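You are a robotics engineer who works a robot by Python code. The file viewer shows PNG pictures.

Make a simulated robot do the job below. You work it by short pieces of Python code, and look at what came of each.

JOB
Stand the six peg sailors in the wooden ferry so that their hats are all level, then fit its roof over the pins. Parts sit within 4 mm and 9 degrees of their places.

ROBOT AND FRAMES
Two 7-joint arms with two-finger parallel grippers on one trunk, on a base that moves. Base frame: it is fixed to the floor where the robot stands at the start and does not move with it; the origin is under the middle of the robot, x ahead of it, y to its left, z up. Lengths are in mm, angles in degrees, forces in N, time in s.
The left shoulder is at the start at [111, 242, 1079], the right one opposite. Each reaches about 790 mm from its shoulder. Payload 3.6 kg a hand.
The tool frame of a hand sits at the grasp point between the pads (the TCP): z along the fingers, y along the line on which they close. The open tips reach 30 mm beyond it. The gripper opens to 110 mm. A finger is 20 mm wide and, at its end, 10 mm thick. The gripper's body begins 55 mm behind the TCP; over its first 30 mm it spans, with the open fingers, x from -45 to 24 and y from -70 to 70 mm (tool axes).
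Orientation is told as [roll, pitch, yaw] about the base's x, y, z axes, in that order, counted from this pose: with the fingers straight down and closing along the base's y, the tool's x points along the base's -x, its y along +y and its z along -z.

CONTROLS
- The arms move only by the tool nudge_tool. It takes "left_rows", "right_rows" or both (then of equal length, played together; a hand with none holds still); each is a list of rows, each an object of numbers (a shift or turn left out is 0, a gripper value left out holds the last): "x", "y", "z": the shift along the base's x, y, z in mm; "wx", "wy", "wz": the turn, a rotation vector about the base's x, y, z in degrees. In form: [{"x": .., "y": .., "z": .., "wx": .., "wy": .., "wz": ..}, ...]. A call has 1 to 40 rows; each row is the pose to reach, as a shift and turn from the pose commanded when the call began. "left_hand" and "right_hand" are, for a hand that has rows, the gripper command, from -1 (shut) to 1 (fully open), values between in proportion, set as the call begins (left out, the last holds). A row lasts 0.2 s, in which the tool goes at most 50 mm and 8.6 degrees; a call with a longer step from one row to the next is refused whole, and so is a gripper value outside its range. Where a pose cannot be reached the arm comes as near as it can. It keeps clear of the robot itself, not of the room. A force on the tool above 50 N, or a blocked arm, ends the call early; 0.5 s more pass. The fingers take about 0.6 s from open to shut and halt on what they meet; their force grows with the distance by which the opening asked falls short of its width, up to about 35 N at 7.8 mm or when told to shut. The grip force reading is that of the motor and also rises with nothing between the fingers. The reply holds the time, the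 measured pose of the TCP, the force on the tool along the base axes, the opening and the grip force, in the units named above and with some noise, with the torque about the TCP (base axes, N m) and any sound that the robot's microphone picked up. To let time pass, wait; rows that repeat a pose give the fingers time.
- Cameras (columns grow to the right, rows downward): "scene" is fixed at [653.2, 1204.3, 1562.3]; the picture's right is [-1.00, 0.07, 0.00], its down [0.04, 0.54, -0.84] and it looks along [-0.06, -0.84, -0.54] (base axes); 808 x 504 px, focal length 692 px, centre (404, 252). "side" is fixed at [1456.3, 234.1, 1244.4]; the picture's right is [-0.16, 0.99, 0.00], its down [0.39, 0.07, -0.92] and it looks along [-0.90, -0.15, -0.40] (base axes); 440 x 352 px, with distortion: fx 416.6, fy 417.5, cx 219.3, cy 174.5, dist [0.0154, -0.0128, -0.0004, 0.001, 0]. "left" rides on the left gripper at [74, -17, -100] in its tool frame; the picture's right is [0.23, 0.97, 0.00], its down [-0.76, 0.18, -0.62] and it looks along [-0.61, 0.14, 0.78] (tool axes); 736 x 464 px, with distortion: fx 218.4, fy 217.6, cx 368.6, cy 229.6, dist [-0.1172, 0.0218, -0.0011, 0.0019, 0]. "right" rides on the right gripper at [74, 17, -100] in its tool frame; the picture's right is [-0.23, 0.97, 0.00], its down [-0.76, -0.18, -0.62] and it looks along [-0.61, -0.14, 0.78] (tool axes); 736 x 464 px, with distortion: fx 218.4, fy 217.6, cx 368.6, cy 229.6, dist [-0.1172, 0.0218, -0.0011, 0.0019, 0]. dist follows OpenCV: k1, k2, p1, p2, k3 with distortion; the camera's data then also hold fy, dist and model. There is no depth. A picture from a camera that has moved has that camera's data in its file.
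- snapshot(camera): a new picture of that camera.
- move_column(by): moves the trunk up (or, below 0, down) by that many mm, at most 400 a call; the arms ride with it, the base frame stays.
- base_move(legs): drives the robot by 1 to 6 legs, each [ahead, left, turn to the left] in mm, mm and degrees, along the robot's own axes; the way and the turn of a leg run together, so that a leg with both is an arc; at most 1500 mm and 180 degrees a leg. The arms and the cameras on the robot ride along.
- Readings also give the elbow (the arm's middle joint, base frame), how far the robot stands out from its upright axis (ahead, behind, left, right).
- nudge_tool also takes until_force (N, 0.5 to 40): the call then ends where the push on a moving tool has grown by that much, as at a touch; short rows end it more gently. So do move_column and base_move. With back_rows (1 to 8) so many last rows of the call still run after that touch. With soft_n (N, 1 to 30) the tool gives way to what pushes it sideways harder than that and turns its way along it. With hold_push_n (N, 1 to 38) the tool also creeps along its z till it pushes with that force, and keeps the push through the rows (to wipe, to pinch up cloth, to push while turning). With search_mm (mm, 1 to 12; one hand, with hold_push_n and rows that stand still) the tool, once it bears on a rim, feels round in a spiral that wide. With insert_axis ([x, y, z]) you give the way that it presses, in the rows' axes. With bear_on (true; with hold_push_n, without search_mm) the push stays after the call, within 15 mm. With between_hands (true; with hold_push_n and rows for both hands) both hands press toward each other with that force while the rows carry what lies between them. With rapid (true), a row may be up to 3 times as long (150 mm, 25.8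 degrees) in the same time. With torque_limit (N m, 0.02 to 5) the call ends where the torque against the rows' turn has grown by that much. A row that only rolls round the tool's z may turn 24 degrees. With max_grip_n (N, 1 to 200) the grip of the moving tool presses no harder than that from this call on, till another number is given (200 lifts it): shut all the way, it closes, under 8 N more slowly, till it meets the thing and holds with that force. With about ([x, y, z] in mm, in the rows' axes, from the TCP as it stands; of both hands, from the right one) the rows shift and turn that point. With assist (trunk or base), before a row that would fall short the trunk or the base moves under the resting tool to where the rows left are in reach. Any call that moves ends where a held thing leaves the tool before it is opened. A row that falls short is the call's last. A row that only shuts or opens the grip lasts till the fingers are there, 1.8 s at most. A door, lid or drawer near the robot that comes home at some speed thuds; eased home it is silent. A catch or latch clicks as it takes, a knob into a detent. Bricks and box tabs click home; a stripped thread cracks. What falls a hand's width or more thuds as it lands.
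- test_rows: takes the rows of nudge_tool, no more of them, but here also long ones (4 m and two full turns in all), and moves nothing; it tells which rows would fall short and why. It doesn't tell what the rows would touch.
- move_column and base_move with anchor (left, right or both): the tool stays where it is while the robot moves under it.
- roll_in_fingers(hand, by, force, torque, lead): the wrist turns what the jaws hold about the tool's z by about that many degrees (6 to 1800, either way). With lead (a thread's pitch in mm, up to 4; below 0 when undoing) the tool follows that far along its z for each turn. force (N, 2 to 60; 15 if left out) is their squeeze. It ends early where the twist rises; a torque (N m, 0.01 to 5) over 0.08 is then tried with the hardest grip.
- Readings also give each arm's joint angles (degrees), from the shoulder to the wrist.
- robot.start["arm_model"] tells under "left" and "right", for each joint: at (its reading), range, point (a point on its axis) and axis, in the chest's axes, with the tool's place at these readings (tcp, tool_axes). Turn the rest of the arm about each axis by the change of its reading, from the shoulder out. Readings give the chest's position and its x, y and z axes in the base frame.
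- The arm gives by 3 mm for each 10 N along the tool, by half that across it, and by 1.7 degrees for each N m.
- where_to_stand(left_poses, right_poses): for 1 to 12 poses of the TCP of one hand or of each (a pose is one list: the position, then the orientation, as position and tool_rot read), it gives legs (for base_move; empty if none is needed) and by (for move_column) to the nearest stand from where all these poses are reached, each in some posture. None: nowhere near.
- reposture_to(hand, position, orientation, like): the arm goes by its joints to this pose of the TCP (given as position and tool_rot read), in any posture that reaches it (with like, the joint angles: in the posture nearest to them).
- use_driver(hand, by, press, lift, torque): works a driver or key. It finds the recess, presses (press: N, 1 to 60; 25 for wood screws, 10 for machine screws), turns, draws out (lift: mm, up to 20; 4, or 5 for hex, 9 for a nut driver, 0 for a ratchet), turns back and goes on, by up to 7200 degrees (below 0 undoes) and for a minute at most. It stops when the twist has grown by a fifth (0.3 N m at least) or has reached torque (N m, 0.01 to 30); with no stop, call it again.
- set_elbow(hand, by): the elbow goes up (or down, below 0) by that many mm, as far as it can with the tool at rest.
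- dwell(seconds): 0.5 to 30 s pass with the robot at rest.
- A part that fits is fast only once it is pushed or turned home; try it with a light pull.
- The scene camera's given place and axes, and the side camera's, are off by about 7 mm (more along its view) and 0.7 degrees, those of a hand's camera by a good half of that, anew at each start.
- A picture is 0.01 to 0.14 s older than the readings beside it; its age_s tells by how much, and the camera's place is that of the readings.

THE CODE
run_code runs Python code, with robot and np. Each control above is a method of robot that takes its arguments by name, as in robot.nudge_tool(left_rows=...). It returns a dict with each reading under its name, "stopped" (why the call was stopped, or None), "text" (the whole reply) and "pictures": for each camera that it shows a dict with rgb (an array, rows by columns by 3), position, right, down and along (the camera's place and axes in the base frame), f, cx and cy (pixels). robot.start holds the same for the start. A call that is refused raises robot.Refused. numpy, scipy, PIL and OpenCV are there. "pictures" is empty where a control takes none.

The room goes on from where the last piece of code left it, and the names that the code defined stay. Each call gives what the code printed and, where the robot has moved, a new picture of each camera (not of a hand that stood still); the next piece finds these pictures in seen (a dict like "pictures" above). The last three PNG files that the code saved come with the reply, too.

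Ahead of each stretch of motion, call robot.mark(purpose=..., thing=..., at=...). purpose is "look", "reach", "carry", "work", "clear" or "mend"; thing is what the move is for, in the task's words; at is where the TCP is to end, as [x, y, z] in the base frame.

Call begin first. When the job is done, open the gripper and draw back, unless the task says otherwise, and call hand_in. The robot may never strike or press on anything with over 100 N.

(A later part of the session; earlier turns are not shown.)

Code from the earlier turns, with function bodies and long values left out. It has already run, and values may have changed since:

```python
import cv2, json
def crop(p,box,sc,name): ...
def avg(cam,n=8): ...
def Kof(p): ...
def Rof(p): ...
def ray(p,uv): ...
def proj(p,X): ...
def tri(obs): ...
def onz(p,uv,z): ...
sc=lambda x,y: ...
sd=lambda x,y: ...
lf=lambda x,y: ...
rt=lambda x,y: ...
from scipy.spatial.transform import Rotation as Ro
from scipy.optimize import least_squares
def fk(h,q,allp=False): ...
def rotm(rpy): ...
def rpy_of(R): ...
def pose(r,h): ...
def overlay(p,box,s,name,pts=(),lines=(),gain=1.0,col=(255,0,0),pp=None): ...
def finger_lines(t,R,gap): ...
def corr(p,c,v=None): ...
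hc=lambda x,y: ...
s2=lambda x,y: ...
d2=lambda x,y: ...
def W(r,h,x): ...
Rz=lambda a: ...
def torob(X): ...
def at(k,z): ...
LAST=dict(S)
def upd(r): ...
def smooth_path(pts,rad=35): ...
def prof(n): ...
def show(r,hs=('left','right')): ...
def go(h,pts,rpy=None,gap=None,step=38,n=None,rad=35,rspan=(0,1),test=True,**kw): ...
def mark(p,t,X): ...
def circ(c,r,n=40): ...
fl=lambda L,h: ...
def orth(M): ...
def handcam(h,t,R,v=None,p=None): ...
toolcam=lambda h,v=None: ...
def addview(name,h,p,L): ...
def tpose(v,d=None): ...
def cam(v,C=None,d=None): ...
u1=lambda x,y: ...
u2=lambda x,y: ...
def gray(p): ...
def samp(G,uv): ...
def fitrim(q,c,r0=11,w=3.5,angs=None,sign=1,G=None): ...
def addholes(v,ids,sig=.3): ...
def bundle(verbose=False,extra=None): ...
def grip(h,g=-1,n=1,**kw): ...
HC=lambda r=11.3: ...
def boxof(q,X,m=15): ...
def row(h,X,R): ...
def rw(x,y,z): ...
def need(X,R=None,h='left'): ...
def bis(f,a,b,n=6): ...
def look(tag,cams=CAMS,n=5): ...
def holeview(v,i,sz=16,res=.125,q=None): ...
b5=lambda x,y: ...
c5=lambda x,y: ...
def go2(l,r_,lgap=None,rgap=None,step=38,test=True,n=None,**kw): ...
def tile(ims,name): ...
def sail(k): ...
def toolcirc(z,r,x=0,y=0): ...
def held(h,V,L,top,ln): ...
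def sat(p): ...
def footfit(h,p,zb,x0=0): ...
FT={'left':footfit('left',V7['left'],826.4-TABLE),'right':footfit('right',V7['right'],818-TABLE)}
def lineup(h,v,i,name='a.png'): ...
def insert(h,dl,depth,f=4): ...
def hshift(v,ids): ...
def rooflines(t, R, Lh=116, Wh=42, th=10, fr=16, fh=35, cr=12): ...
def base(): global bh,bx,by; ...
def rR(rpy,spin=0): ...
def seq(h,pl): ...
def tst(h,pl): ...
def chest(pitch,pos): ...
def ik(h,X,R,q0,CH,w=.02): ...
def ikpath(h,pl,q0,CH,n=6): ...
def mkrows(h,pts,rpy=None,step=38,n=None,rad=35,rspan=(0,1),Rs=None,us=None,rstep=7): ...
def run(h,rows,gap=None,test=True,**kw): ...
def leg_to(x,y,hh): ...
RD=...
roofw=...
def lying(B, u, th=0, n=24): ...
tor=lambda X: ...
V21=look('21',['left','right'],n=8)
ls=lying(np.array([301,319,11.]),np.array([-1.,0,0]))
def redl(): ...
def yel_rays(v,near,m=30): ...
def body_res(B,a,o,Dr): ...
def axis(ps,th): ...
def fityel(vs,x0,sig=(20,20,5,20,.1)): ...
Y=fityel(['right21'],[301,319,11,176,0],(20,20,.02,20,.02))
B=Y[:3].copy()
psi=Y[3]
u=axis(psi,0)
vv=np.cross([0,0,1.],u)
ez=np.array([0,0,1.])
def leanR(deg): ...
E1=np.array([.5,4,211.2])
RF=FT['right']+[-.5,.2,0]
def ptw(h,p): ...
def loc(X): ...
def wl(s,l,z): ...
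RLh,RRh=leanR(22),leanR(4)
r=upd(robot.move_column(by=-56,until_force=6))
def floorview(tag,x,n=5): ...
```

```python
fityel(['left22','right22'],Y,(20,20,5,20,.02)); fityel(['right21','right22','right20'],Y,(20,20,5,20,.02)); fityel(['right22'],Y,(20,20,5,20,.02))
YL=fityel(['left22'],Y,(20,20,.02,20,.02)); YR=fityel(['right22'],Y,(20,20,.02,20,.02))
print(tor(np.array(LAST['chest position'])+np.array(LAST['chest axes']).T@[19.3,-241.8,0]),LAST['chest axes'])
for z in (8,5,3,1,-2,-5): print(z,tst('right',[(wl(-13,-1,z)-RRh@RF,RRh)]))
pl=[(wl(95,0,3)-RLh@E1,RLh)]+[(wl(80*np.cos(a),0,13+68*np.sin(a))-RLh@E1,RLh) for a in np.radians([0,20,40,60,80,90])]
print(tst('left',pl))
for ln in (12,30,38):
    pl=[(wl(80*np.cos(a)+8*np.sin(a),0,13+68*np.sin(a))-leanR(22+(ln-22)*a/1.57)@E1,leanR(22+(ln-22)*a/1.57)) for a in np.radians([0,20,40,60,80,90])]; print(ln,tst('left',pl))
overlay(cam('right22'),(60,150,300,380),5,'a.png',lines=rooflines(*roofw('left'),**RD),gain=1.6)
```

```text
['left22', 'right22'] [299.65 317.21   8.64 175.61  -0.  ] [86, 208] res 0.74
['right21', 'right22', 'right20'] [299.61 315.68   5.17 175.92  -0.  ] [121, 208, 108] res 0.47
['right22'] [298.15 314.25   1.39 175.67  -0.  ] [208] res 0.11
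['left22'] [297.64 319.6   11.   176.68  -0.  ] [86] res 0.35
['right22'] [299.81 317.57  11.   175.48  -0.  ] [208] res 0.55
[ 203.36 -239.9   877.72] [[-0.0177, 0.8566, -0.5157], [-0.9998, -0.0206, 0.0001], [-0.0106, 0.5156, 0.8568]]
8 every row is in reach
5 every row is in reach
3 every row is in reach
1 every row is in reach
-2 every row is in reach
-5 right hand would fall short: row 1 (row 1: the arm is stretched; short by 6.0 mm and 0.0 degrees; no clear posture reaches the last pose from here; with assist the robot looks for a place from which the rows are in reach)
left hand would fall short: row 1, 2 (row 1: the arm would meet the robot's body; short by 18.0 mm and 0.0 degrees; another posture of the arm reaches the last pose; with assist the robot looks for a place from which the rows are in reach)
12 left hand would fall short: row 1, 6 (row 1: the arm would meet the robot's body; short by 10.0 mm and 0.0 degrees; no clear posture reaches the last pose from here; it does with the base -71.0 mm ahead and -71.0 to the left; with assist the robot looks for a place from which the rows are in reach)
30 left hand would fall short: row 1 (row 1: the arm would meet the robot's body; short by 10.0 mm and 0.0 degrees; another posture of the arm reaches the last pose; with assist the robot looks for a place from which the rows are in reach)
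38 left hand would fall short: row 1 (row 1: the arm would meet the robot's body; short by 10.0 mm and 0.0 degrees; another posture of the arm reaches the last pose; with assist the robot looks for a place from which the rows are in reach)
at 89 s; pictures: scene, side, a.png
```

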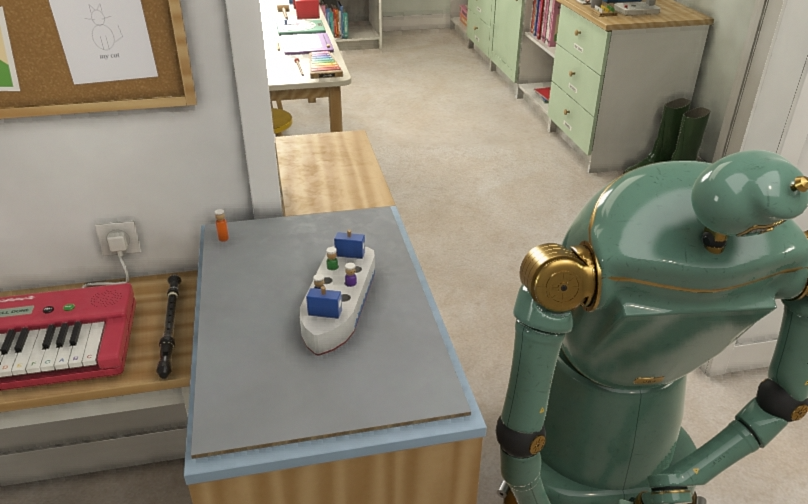

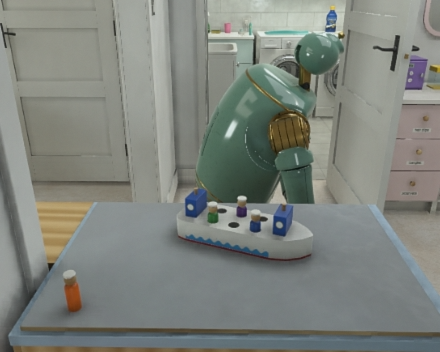

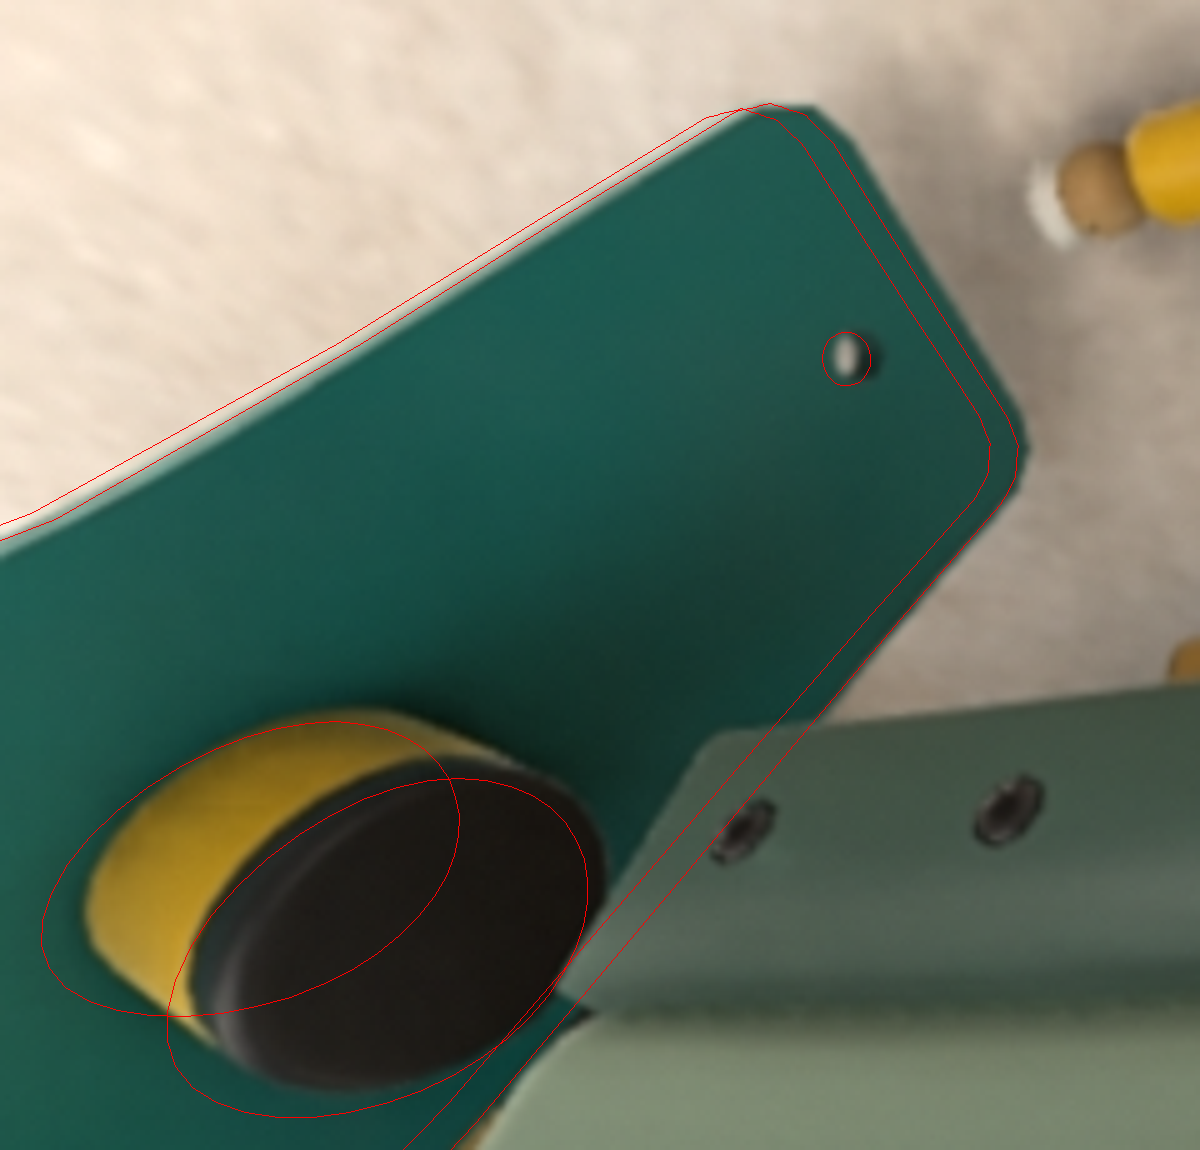

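```python
for ln in (22,28):
  for l in (-8,-14,-20):
    pl=[(wl(95,l,0)-leanR(ln)@E1,leanR(ln))]+[(wl(80*np.cos(a)+8*np.sin(a),l,11+69*np.sin(a))-leanR(ln)@E1,leanR(ln)) for a in np.radians([0,20,40,60,80,90])]; print(ln,l,tst('left',pl)[:170])
```

```text
22 -8 left hand would fall short: row 1, 2 (row 1: the arm would meet the robot's body; short by 22.0 mm and 0.0 degrees; another posture of the arm reaches the last pose; with
22 -14 every row is in reach
22 -20 every row is in reach
28 -8 left hand would fall short: row 1, 2 (row 1: the arm would meet the robot's body; short by 35.0 mm and 5.0 degrees; another posture of the arm reaches the last pose; with
28 -14 left hand would fall short: row 1 (row 1: the arm would meet the robot's body; short by 35.0 mm and 4.0 degrees; another posture of the arm reaches the last pose; with as
28 -20 every row is in reach
at 89 s; pictures: scene, side
```

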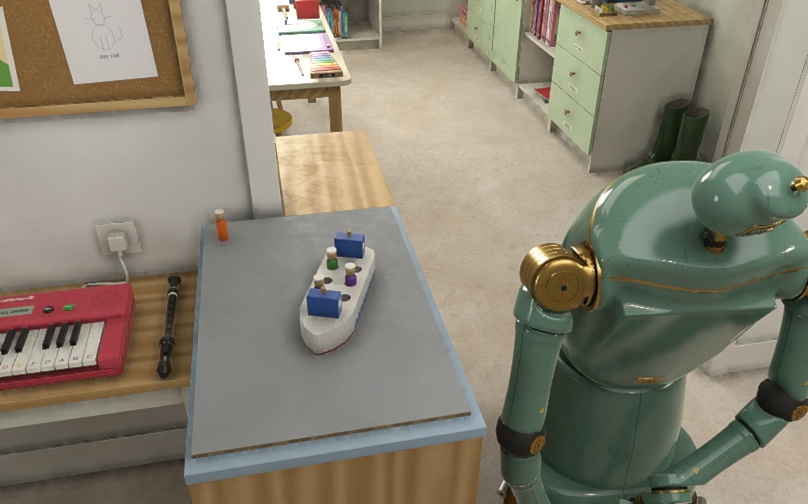

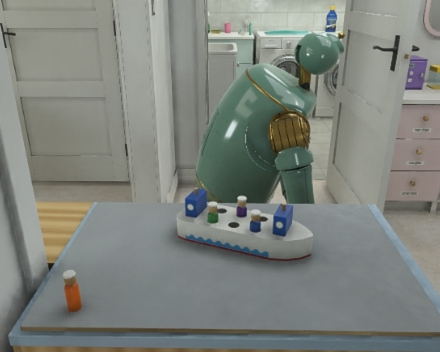

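```python
def ptrows(h,p,R,Xs):
    return seq(h,[(np.array(X)-R@p,R) for X in Xs])
rows=ptrows('left',E1,RLh,[wl(94,-8,30),wl(93,-16,24),wl(93,-16,17),wl(93,-16,11)]+[wl(93,-16,z) for z in (8,6,4,2,0,-2,-4)])
run('left',rows,until_force=2.5); print(loc(ptw('left',E1)))
floorview('23',YR)
```

```text
t 91.5 stopped stopped in row 10 (left hand): the force on the tool changed by as much as was asked; the commanded pose now lies on the row's line, as far along as the tool got
left ('position', [127.3, 345.4, 197.9]) ('tool_rot', [22.3, -0.2, -94.9]) ('ft_force', [-1.5, -0.4, 2.8]) ('finger_gap', 7.9) ('grip_force', 35.0) ('joint angles', [37.0, 3.1, -77.1, 55.2, 34.3, -39.8, -115.2]) ('elbow', [-146.0, 279.5, 564.5])
["left joints allow a turn about the tool's z of: [30.0, -30.0]", 'robot x, y, heading: [89.1, 43.2, 91.0]', "stopped in row 10 (left hand): the force on the tool changed by as much as was asked; the commanded pose now lies on the row's line, as far along as the tool got"]
[ 90.77 -13.73   4.01]
at 92 s; pictures: scene, left, side, a.png, b.png
```

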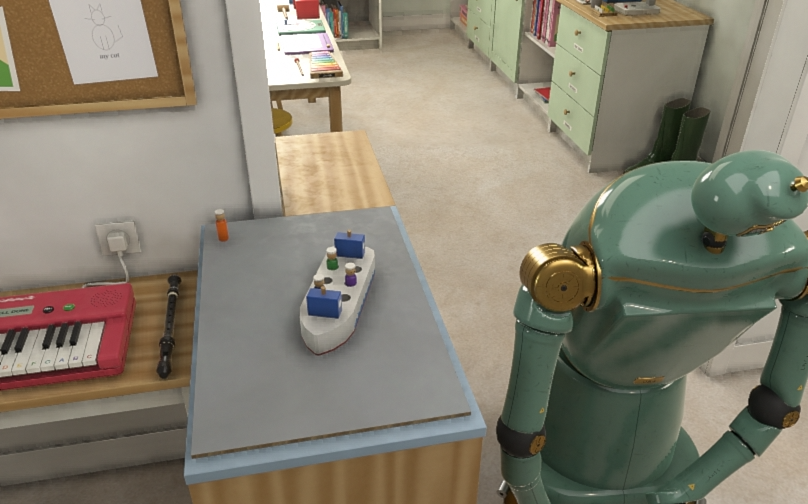

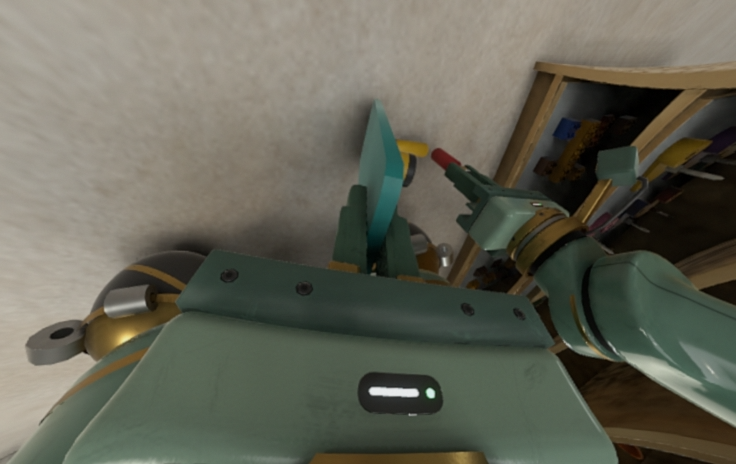

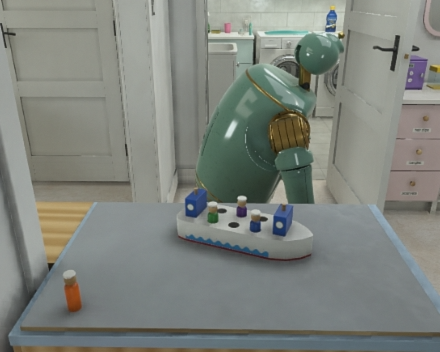

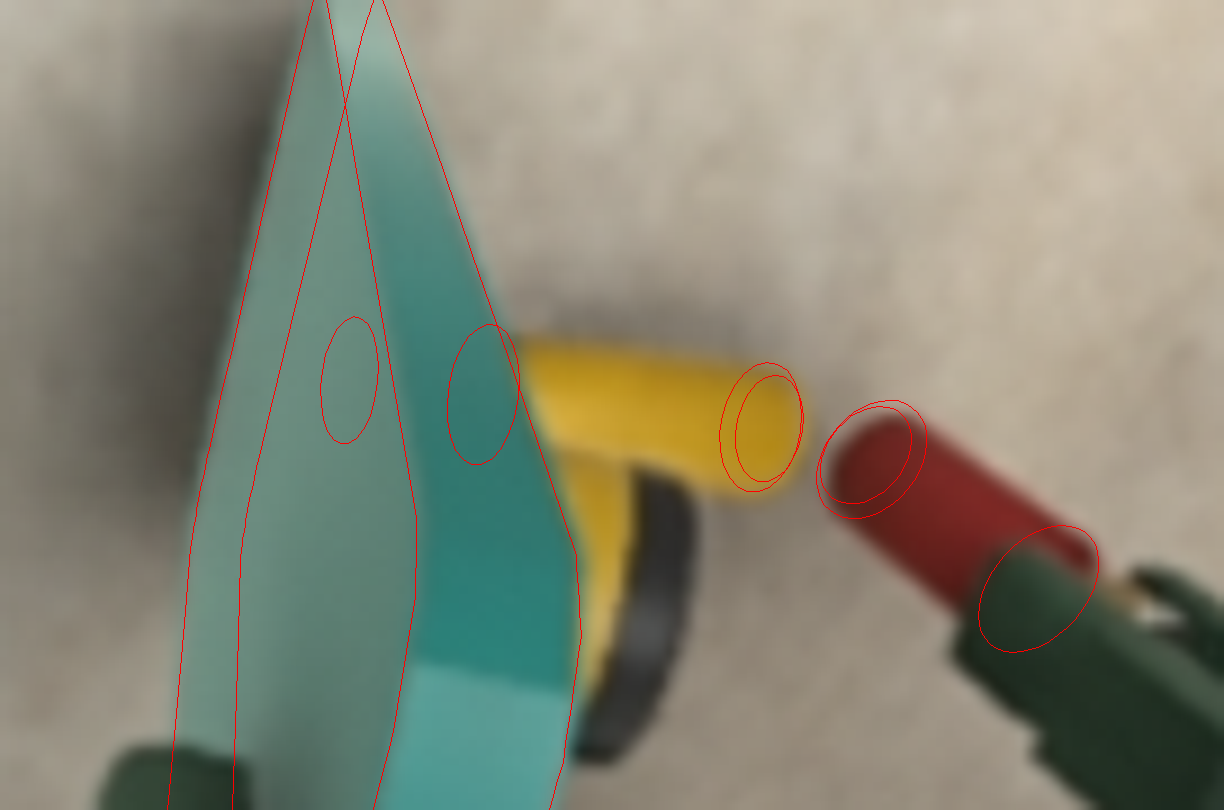

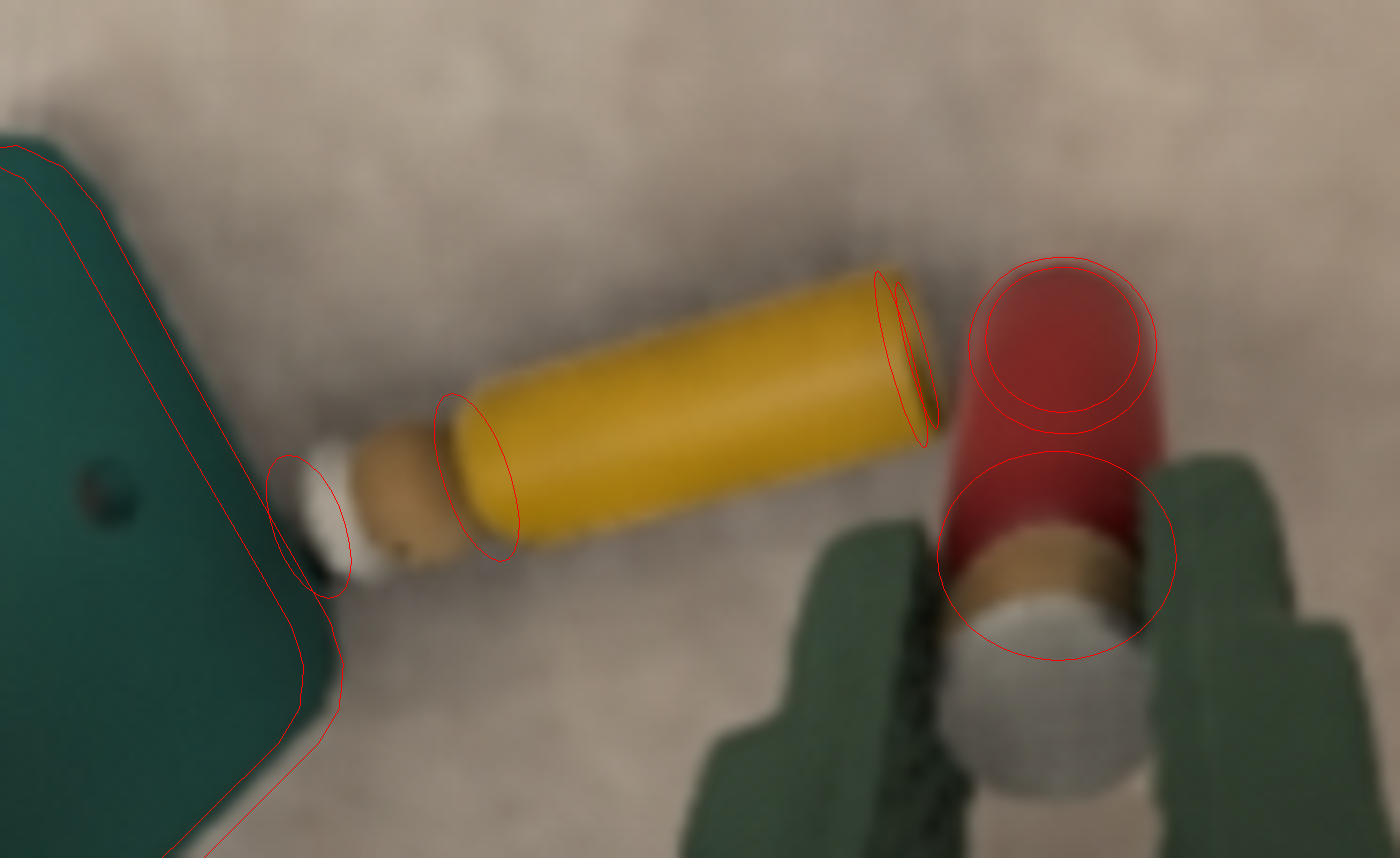

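```python
def rel(ds,dl_,dz): d=ds*u+dl_*vv+dz*ez; return dict(x=float(d[0]),y=float(d[1]),z=float(d[2]))
def both(Lr,Rr,**kw):
    a={}
    if Lr: a['left_rows']=[rel(*x) for x in Lr]
    if Rr: a['right_rows']=[rel(*x) for x in Rr]
    tx=robot.test_rows(**a)['text']
    if 'every row' not in tx: raise RuntimeError(tx)
    r=upd(robot.nudge_tool(**a,**kw)); show(r); state(); return r
def state():
    M=np.array([u,vv,ez]); print('E1',loc(ptw('left',E1)),'red',loc(ptw('right',RF)),'FL',M@LAST['left_ft_force'],'ML',M@LAST['left_moment'],'FR',M@LAST['right_ft_force'],'MR',M@LAST['right_moment'])
both([(0,0,5),(-3,0,10),(-6,0,11.5),(-8,0,11.5)],[(.5,-.2,-6),(1.5,-.5,-10),(3,-.5,-12.5),(3.5,-.5,-13.5)])
def body_res(B,a,o,Dr):
    d0=(B+30*a-o)@Dr.T; ts=d0[:,None]+np.linspace(-35,35,71)[None]
    X=o+Dr[:,None,:]*ts[...,None]-B; s=X@a; rho=np.linalg.norm(X-s[...,None]*a,axis=2)
    dx=rho-(10.4-2.5); dy=np.abs(s-29.3)-(29-2.5)
    return (np.hypot(np.maximum(dx,0),np.maximum(dy,0))+np.minimum(np.maximum(dx,dy),0)-2.5).min(1)
def lying(B,u,th=0,n=24):
    a=np.cos(np.radians(th))*u+np.sin(np.radians(th))*np.array([0,0,1.]); e1=np.cross([0,0,1.],u); e2=np.cross(a,e1); ph=np.linspace(0,2*np.pi,n)
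    return [B+a*s+r_*(np.outer(np.cos(ph),e1)+np.outer(np.sin(ph),e2)) for s,r_ in [(0,9),(2,10.6),(57,10.6),(80,9.5)]]
floorview('24',YR); YR=fityel(['right24'],YR,(20,20,.02,20,.02)); print(loc(YR[:3])); fityel(['right24','left24'],YR,(20,20,5,20,.02))
```

```text
t 93.4 stopped None
left ('position', [133.0, 346.4, 208.2]) ('tool_rot', [22.3, -0.1, -94.9]) ('ft_force', [0.3, -0.4, -0.5]) ('finger_gap', 7.9) ('grip_force', 34.9) ('joint angles', [36.4, 3.6, -76.5, 58.9, 33.1, -43.2, -112.6]) ('elbow', [-149.5, 275.0, 568.4])
right ('position', [308.9, 316.7, 93.1]) ('tool_rot', [3.8, 0.2, -95.5]) ('ft_force', [-0.6, -0.3, -0.8]) ('finger_gap', 17.7) ('grip_force', 34.7) ('joint angles', [43.3, 6.7, -122.1, 23.1, -151.4, 19.3, 91.1]) ('elbow', [337.7, 300.1, 570.2])
["left joints allow a turn about the tool's z of: [50.0, -30.0]", "right joints allow a turn about the tool's z of: [100.0, -130.0]", 'robot x, y, heading: [89.0, 43.2, 91.0]']
E1 [ 85.18 -15.57  14.31] red [-14.49  -0.01   4.58] FL [-0.33  0.37 -0.5 ] ML [ 0.01 -0.05 -0.03] FR [ 0.57  0.35 -0.8 ] MR [-0.01 -0.01  0.03]
['right24'] [299.91 317.8   11.   175.73  -0.  ] [204] res 0.14
[ 0.23 -1.47 11.  ]
['right24', 'left24'] [299.82 317.91  10.63 176.02  -0.  ] [204, 58] res 0.23
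at 93 s; pictures: scene, right, left, side, a.png, b.png
```

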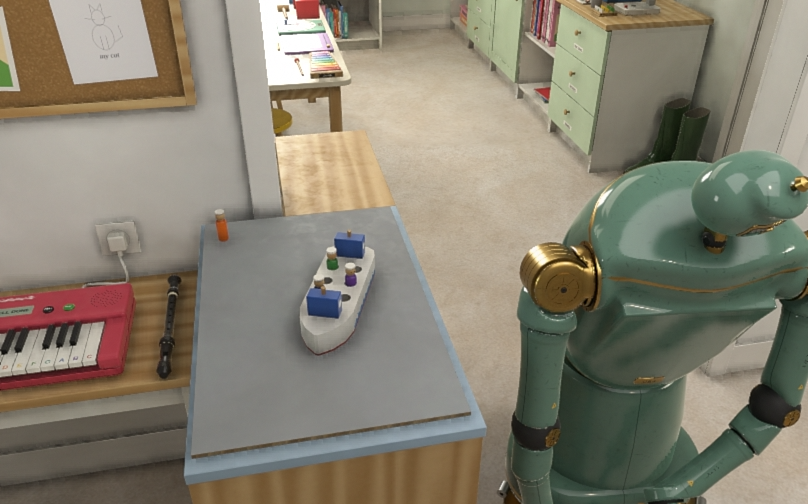

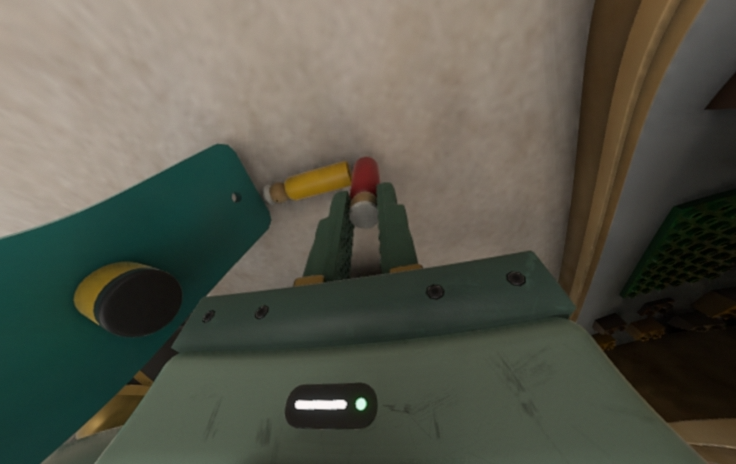

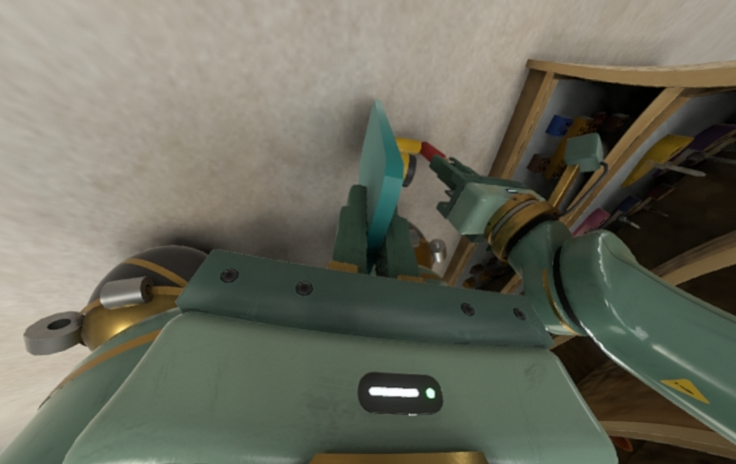

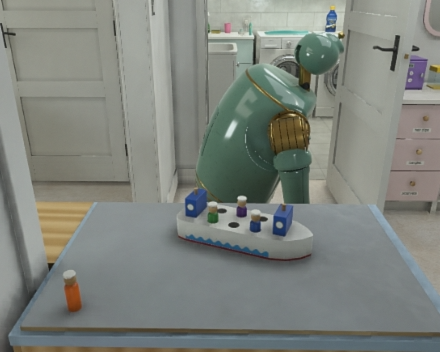

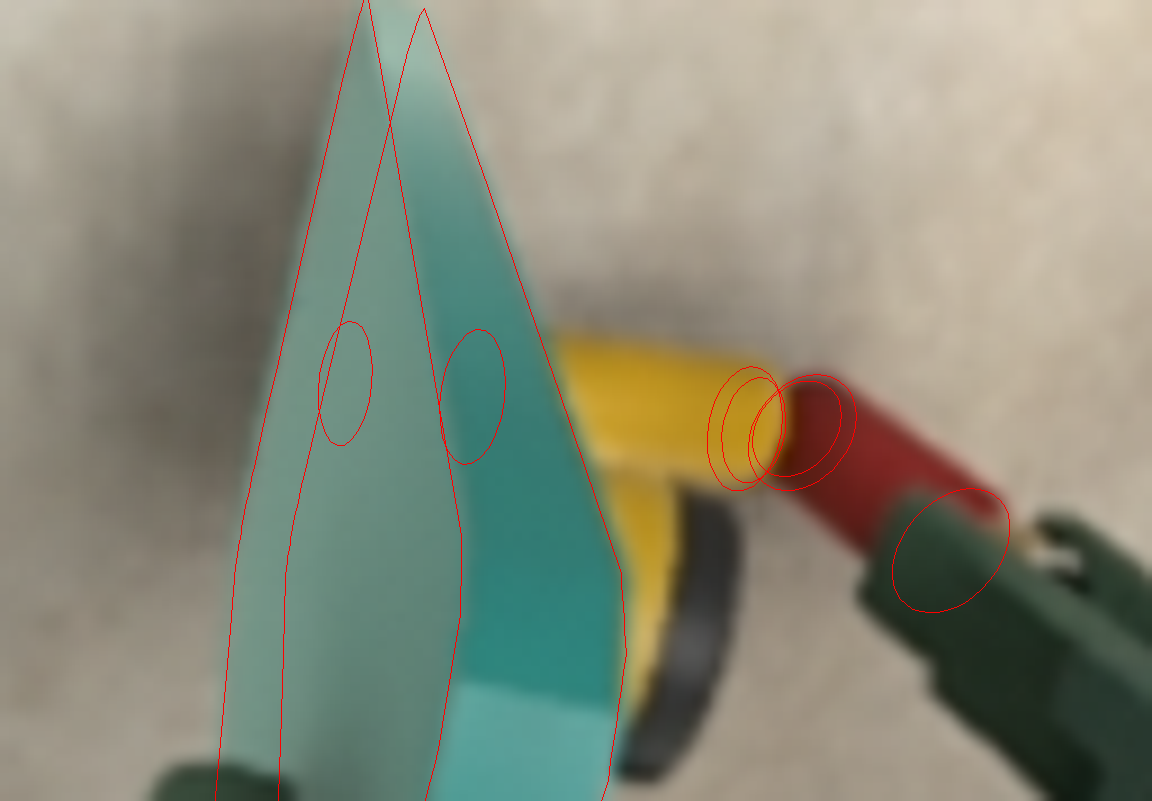

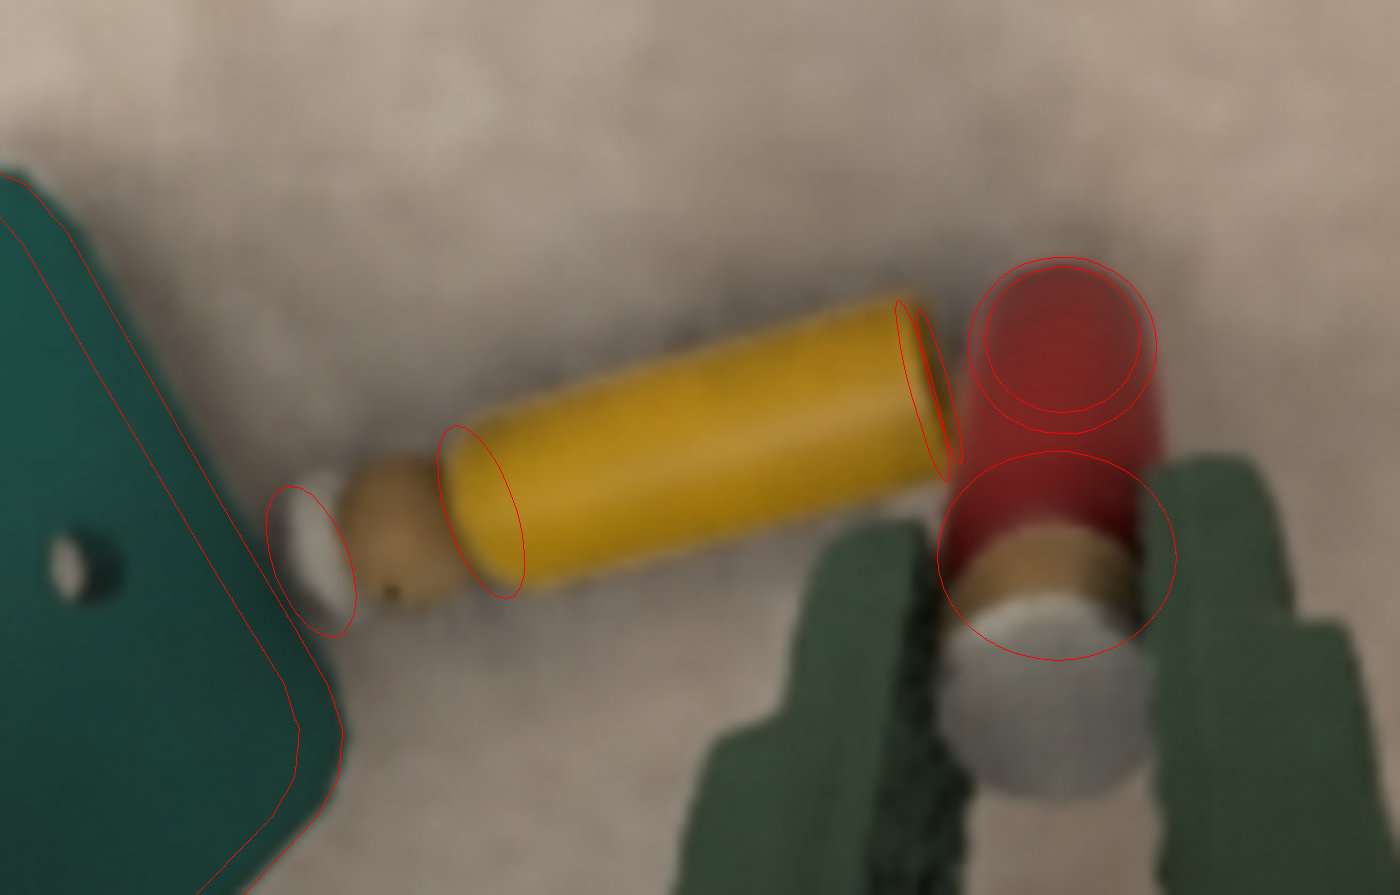

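```python
both([(-2,0,0),(-4.5,0,0),(-7,0,0),(-9,0,0),(-10.5,0,0),(-11,0,0)],[(0,-.7,-.5)]+[(0,-1.3,-1)]*5)
floorview('25',YR); YR=fityel(['right25'],YR,(20,20,.02,20,.02)); print(loc(YR[:3]))
```

```text
t 95.1 stopped None
left ('position', [143.6, 344.8, 208.1]) ('tool_rot', [21.5, 0.0, -94.9]) ('ft_force', [-1.8, 0.0, -0.9]) ('finger_gap', 7.9) ('grip_force', 35.1) ('joint angles', [36.3, 1.3, -76.5, 56.7, 31.6, -43.9, -111.3]) ('elbow', [-139.7, 277.8, 565.5])
right ('position', [310.2, 317.9, 92.1]) ('tool_rot', [4.3, 0.2, -95.4]) ('ft_force', [2.6, -0.9, 0.0]) ('finger_gap', 17.7) ('grip_force', 35.2) ('joint angles', [42.7, 5.5, -122.2, 20.2, -147.7, 18.3, 88.0]) ('elbow', [329.6, 300.6, 565.1])
["left joints allow a turn about the tool's z of: [50.0, -30.0]", "right joints allow a turn about the tool's z of: [120.0, -130.0]", 'robot x, y, heading: [89.0, 43.2, 91.0]']
E1 [ 77.2  -15.25  13.06] red [-16.45  -1.33   3.63] FL [ 1.79  0.16 -0.9 ] ML [ 0.06 -0.47 -0.09] FR [-2.67  0.67  0.  ] MR [0.04 0.16 0.  ]
['right25'] [303.69 317.9   11.   175.04  -0.  ] [191] res 0.19
[-3.53 -1.91 11.  ]
at 95 s; pictures: scene, left, side, a.png, b.png
```

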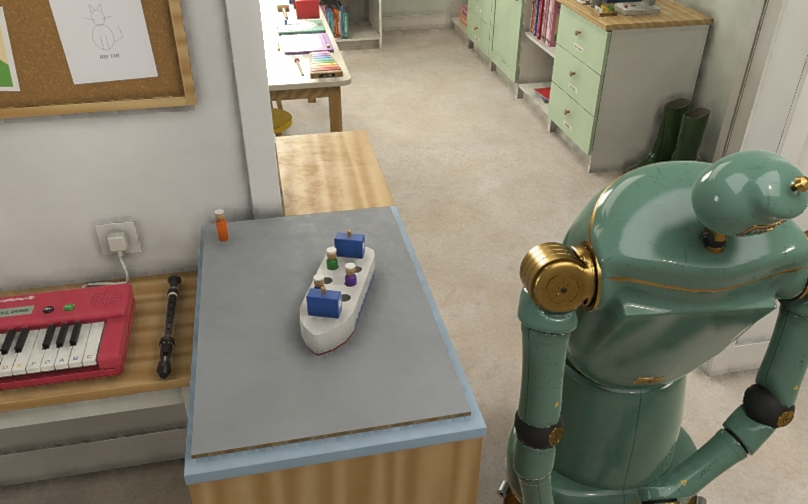

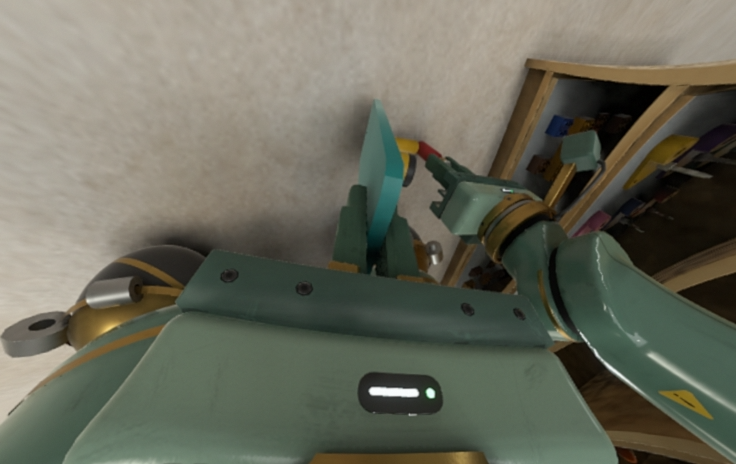

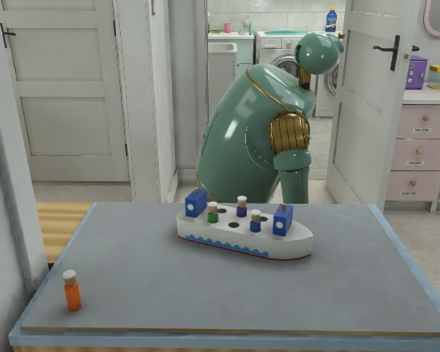

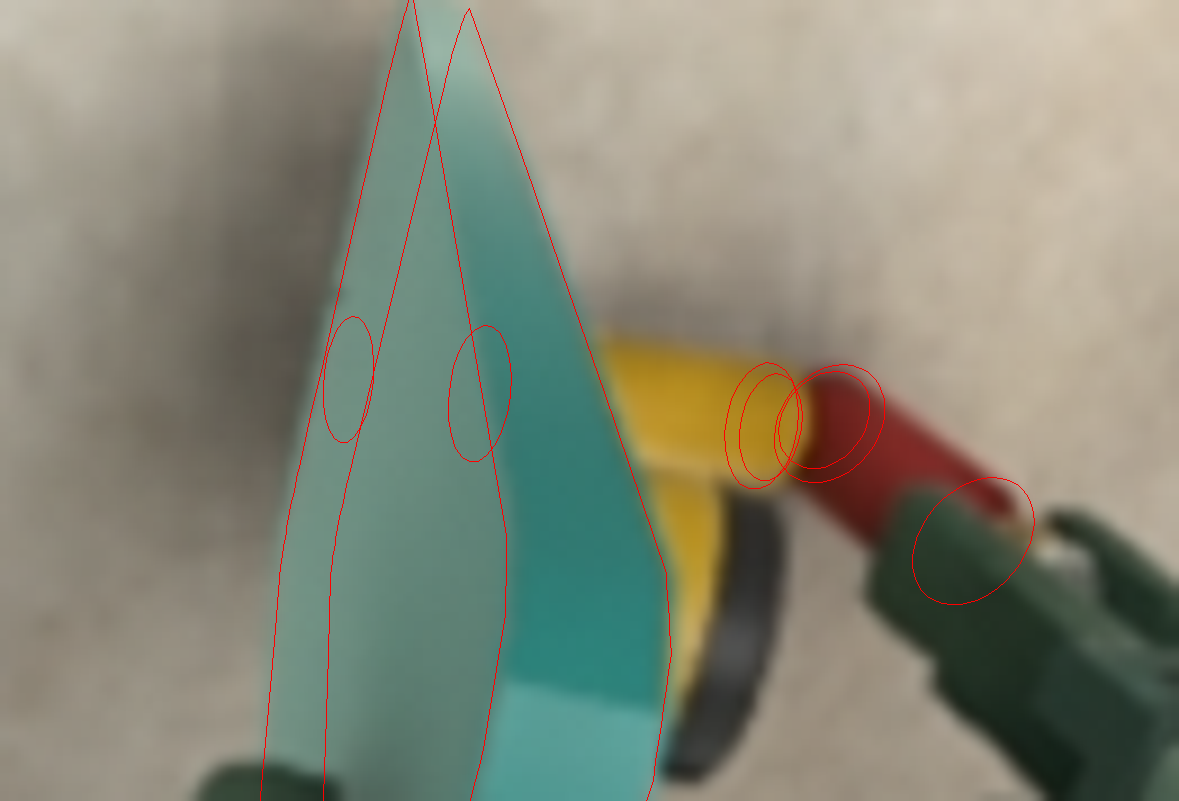

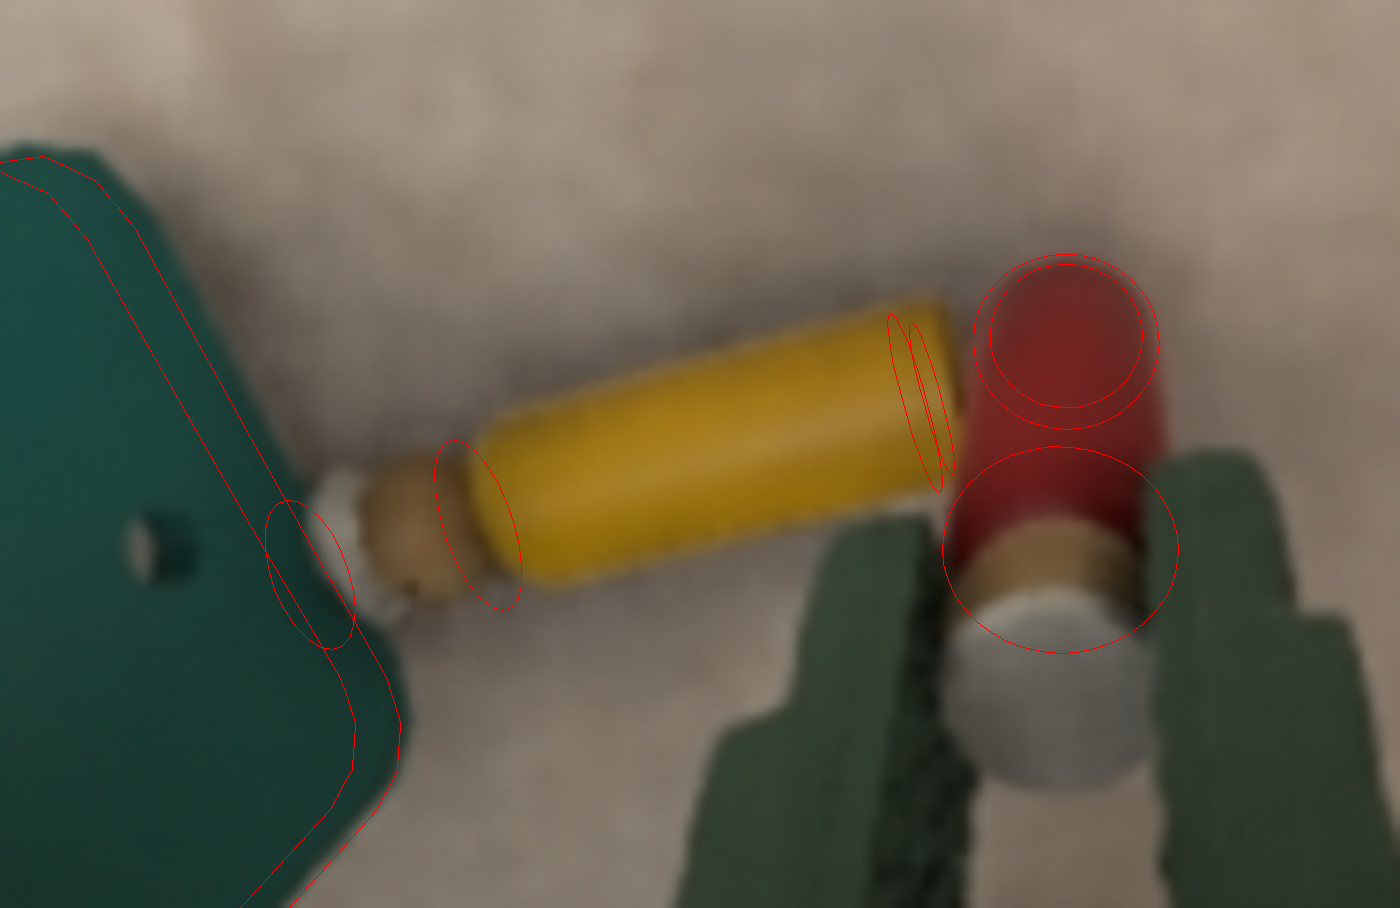

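```python
def arc(th,F,e=2.5,sw0=-2.3):
    c,s=np.cos(np.radians(th)),np.sin(np.radians(th)); a=np.array([c,s]); n=np.array([-s,c])
    zB=max(9*c,10.7*c-2*s); zc=zB+9*c
    sB=sw0+(zc-19.7)*np.tan(np.radians(4))+max(9*s,10.7*s-2*c)-.7*F*c*min(1,max(0.3,(70-th)/40))
    E=np.array([sB,zB])+80*a+e*n
    d=np.array([np.sin(np.radians(22)),np.cos(np.radians(22))]); m=np.array([d[1],-d[0]]); C=.3*np.outer(d,d)+1.5*np.outer(m,m)
    return E-C@a*F,E,np.array([sB,zB])
c0=arc(0,2.3); print(c0)
Fof=lambda th:np.interp(th,[0,10,30,60,90],[2.3,2.8,3.2,6,6])
ths=[1.5,4,7,10,14,18,22,26,30,34,37,39,40]
both([((arc(t_,Fof(t_))[0]-c0[0])[0],0,(arc(t_,Fof(t_))[0]-c0[0])[1]) for t_ in ths],None)
print(arc(40,Fof(40)))
def guess(th): b=arc(th,Fof(th))[2]; return np.r_[wl(b[0],-1.8,b[1]),psi,th]
floorview('26',guess(40)); YT=fityel(['right26','left26'],guess(40),(10,10,5,5,20)); print(loc(YT[:3]))
```

```text
(array([73.03, 14.16]), array([76.09, 13.2 ]), array([-3.91, 10.7 ]))
t 97.9 stopped None
left ('position', [160.1, 344.2, 255.3]) ('tool_rot', [21.7, -0.1, -94.9]) ('ft_force', [-2.3, 0.0, 0.5]) ('finger_gap', 7.9) ('grip_force', 34.7) ('joint angles', [34.5, 4.3, -74.8, 71.5, 31.3, -57.0, -103.8]) ('elbow', [-155.5, 266.5, 564.8])
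right ('position', [310.0, 317.8, 92.1]) ('tool_rot', [4.4, 0.2, -95.5]) ('ft_force', [2.4, 0.6, -1.5]) ('finger_gap', 17.8) ('grip_force', 34.9) ('joint angles', [42.7, 5.5, -122.2, 20.1, -147.6, 18.4, 87.9]) ('elbow', [329.7, 299.9, 568.2])
["left joints allow a turn about the tool's z of: [140.0, -80.0]", 'robot x, y, heading: [89.0, 43.2, 91.0]']
E1 [ 60.03 -15.78  60.55] red [-16.41  -1.2    3.64] FL [2.29 0.2  0.5 ] ML [ 0.06 -0.33 -0.05] FR [-2.34 -0.81 -1.5 ] MR [ 0.01  0.17 -0.02]
(array([57.98, 60.32]), array([61.09, 60.25]), array([1.41, 6.91]))
['right26', 'left26'] [300.16 318.22   6.15 174.51  37.51] [188, 0] res 0.13
[ 0.02 -1.91  6.15]
at 98 s; pictures: scene, left, side, a.png, b.png
```

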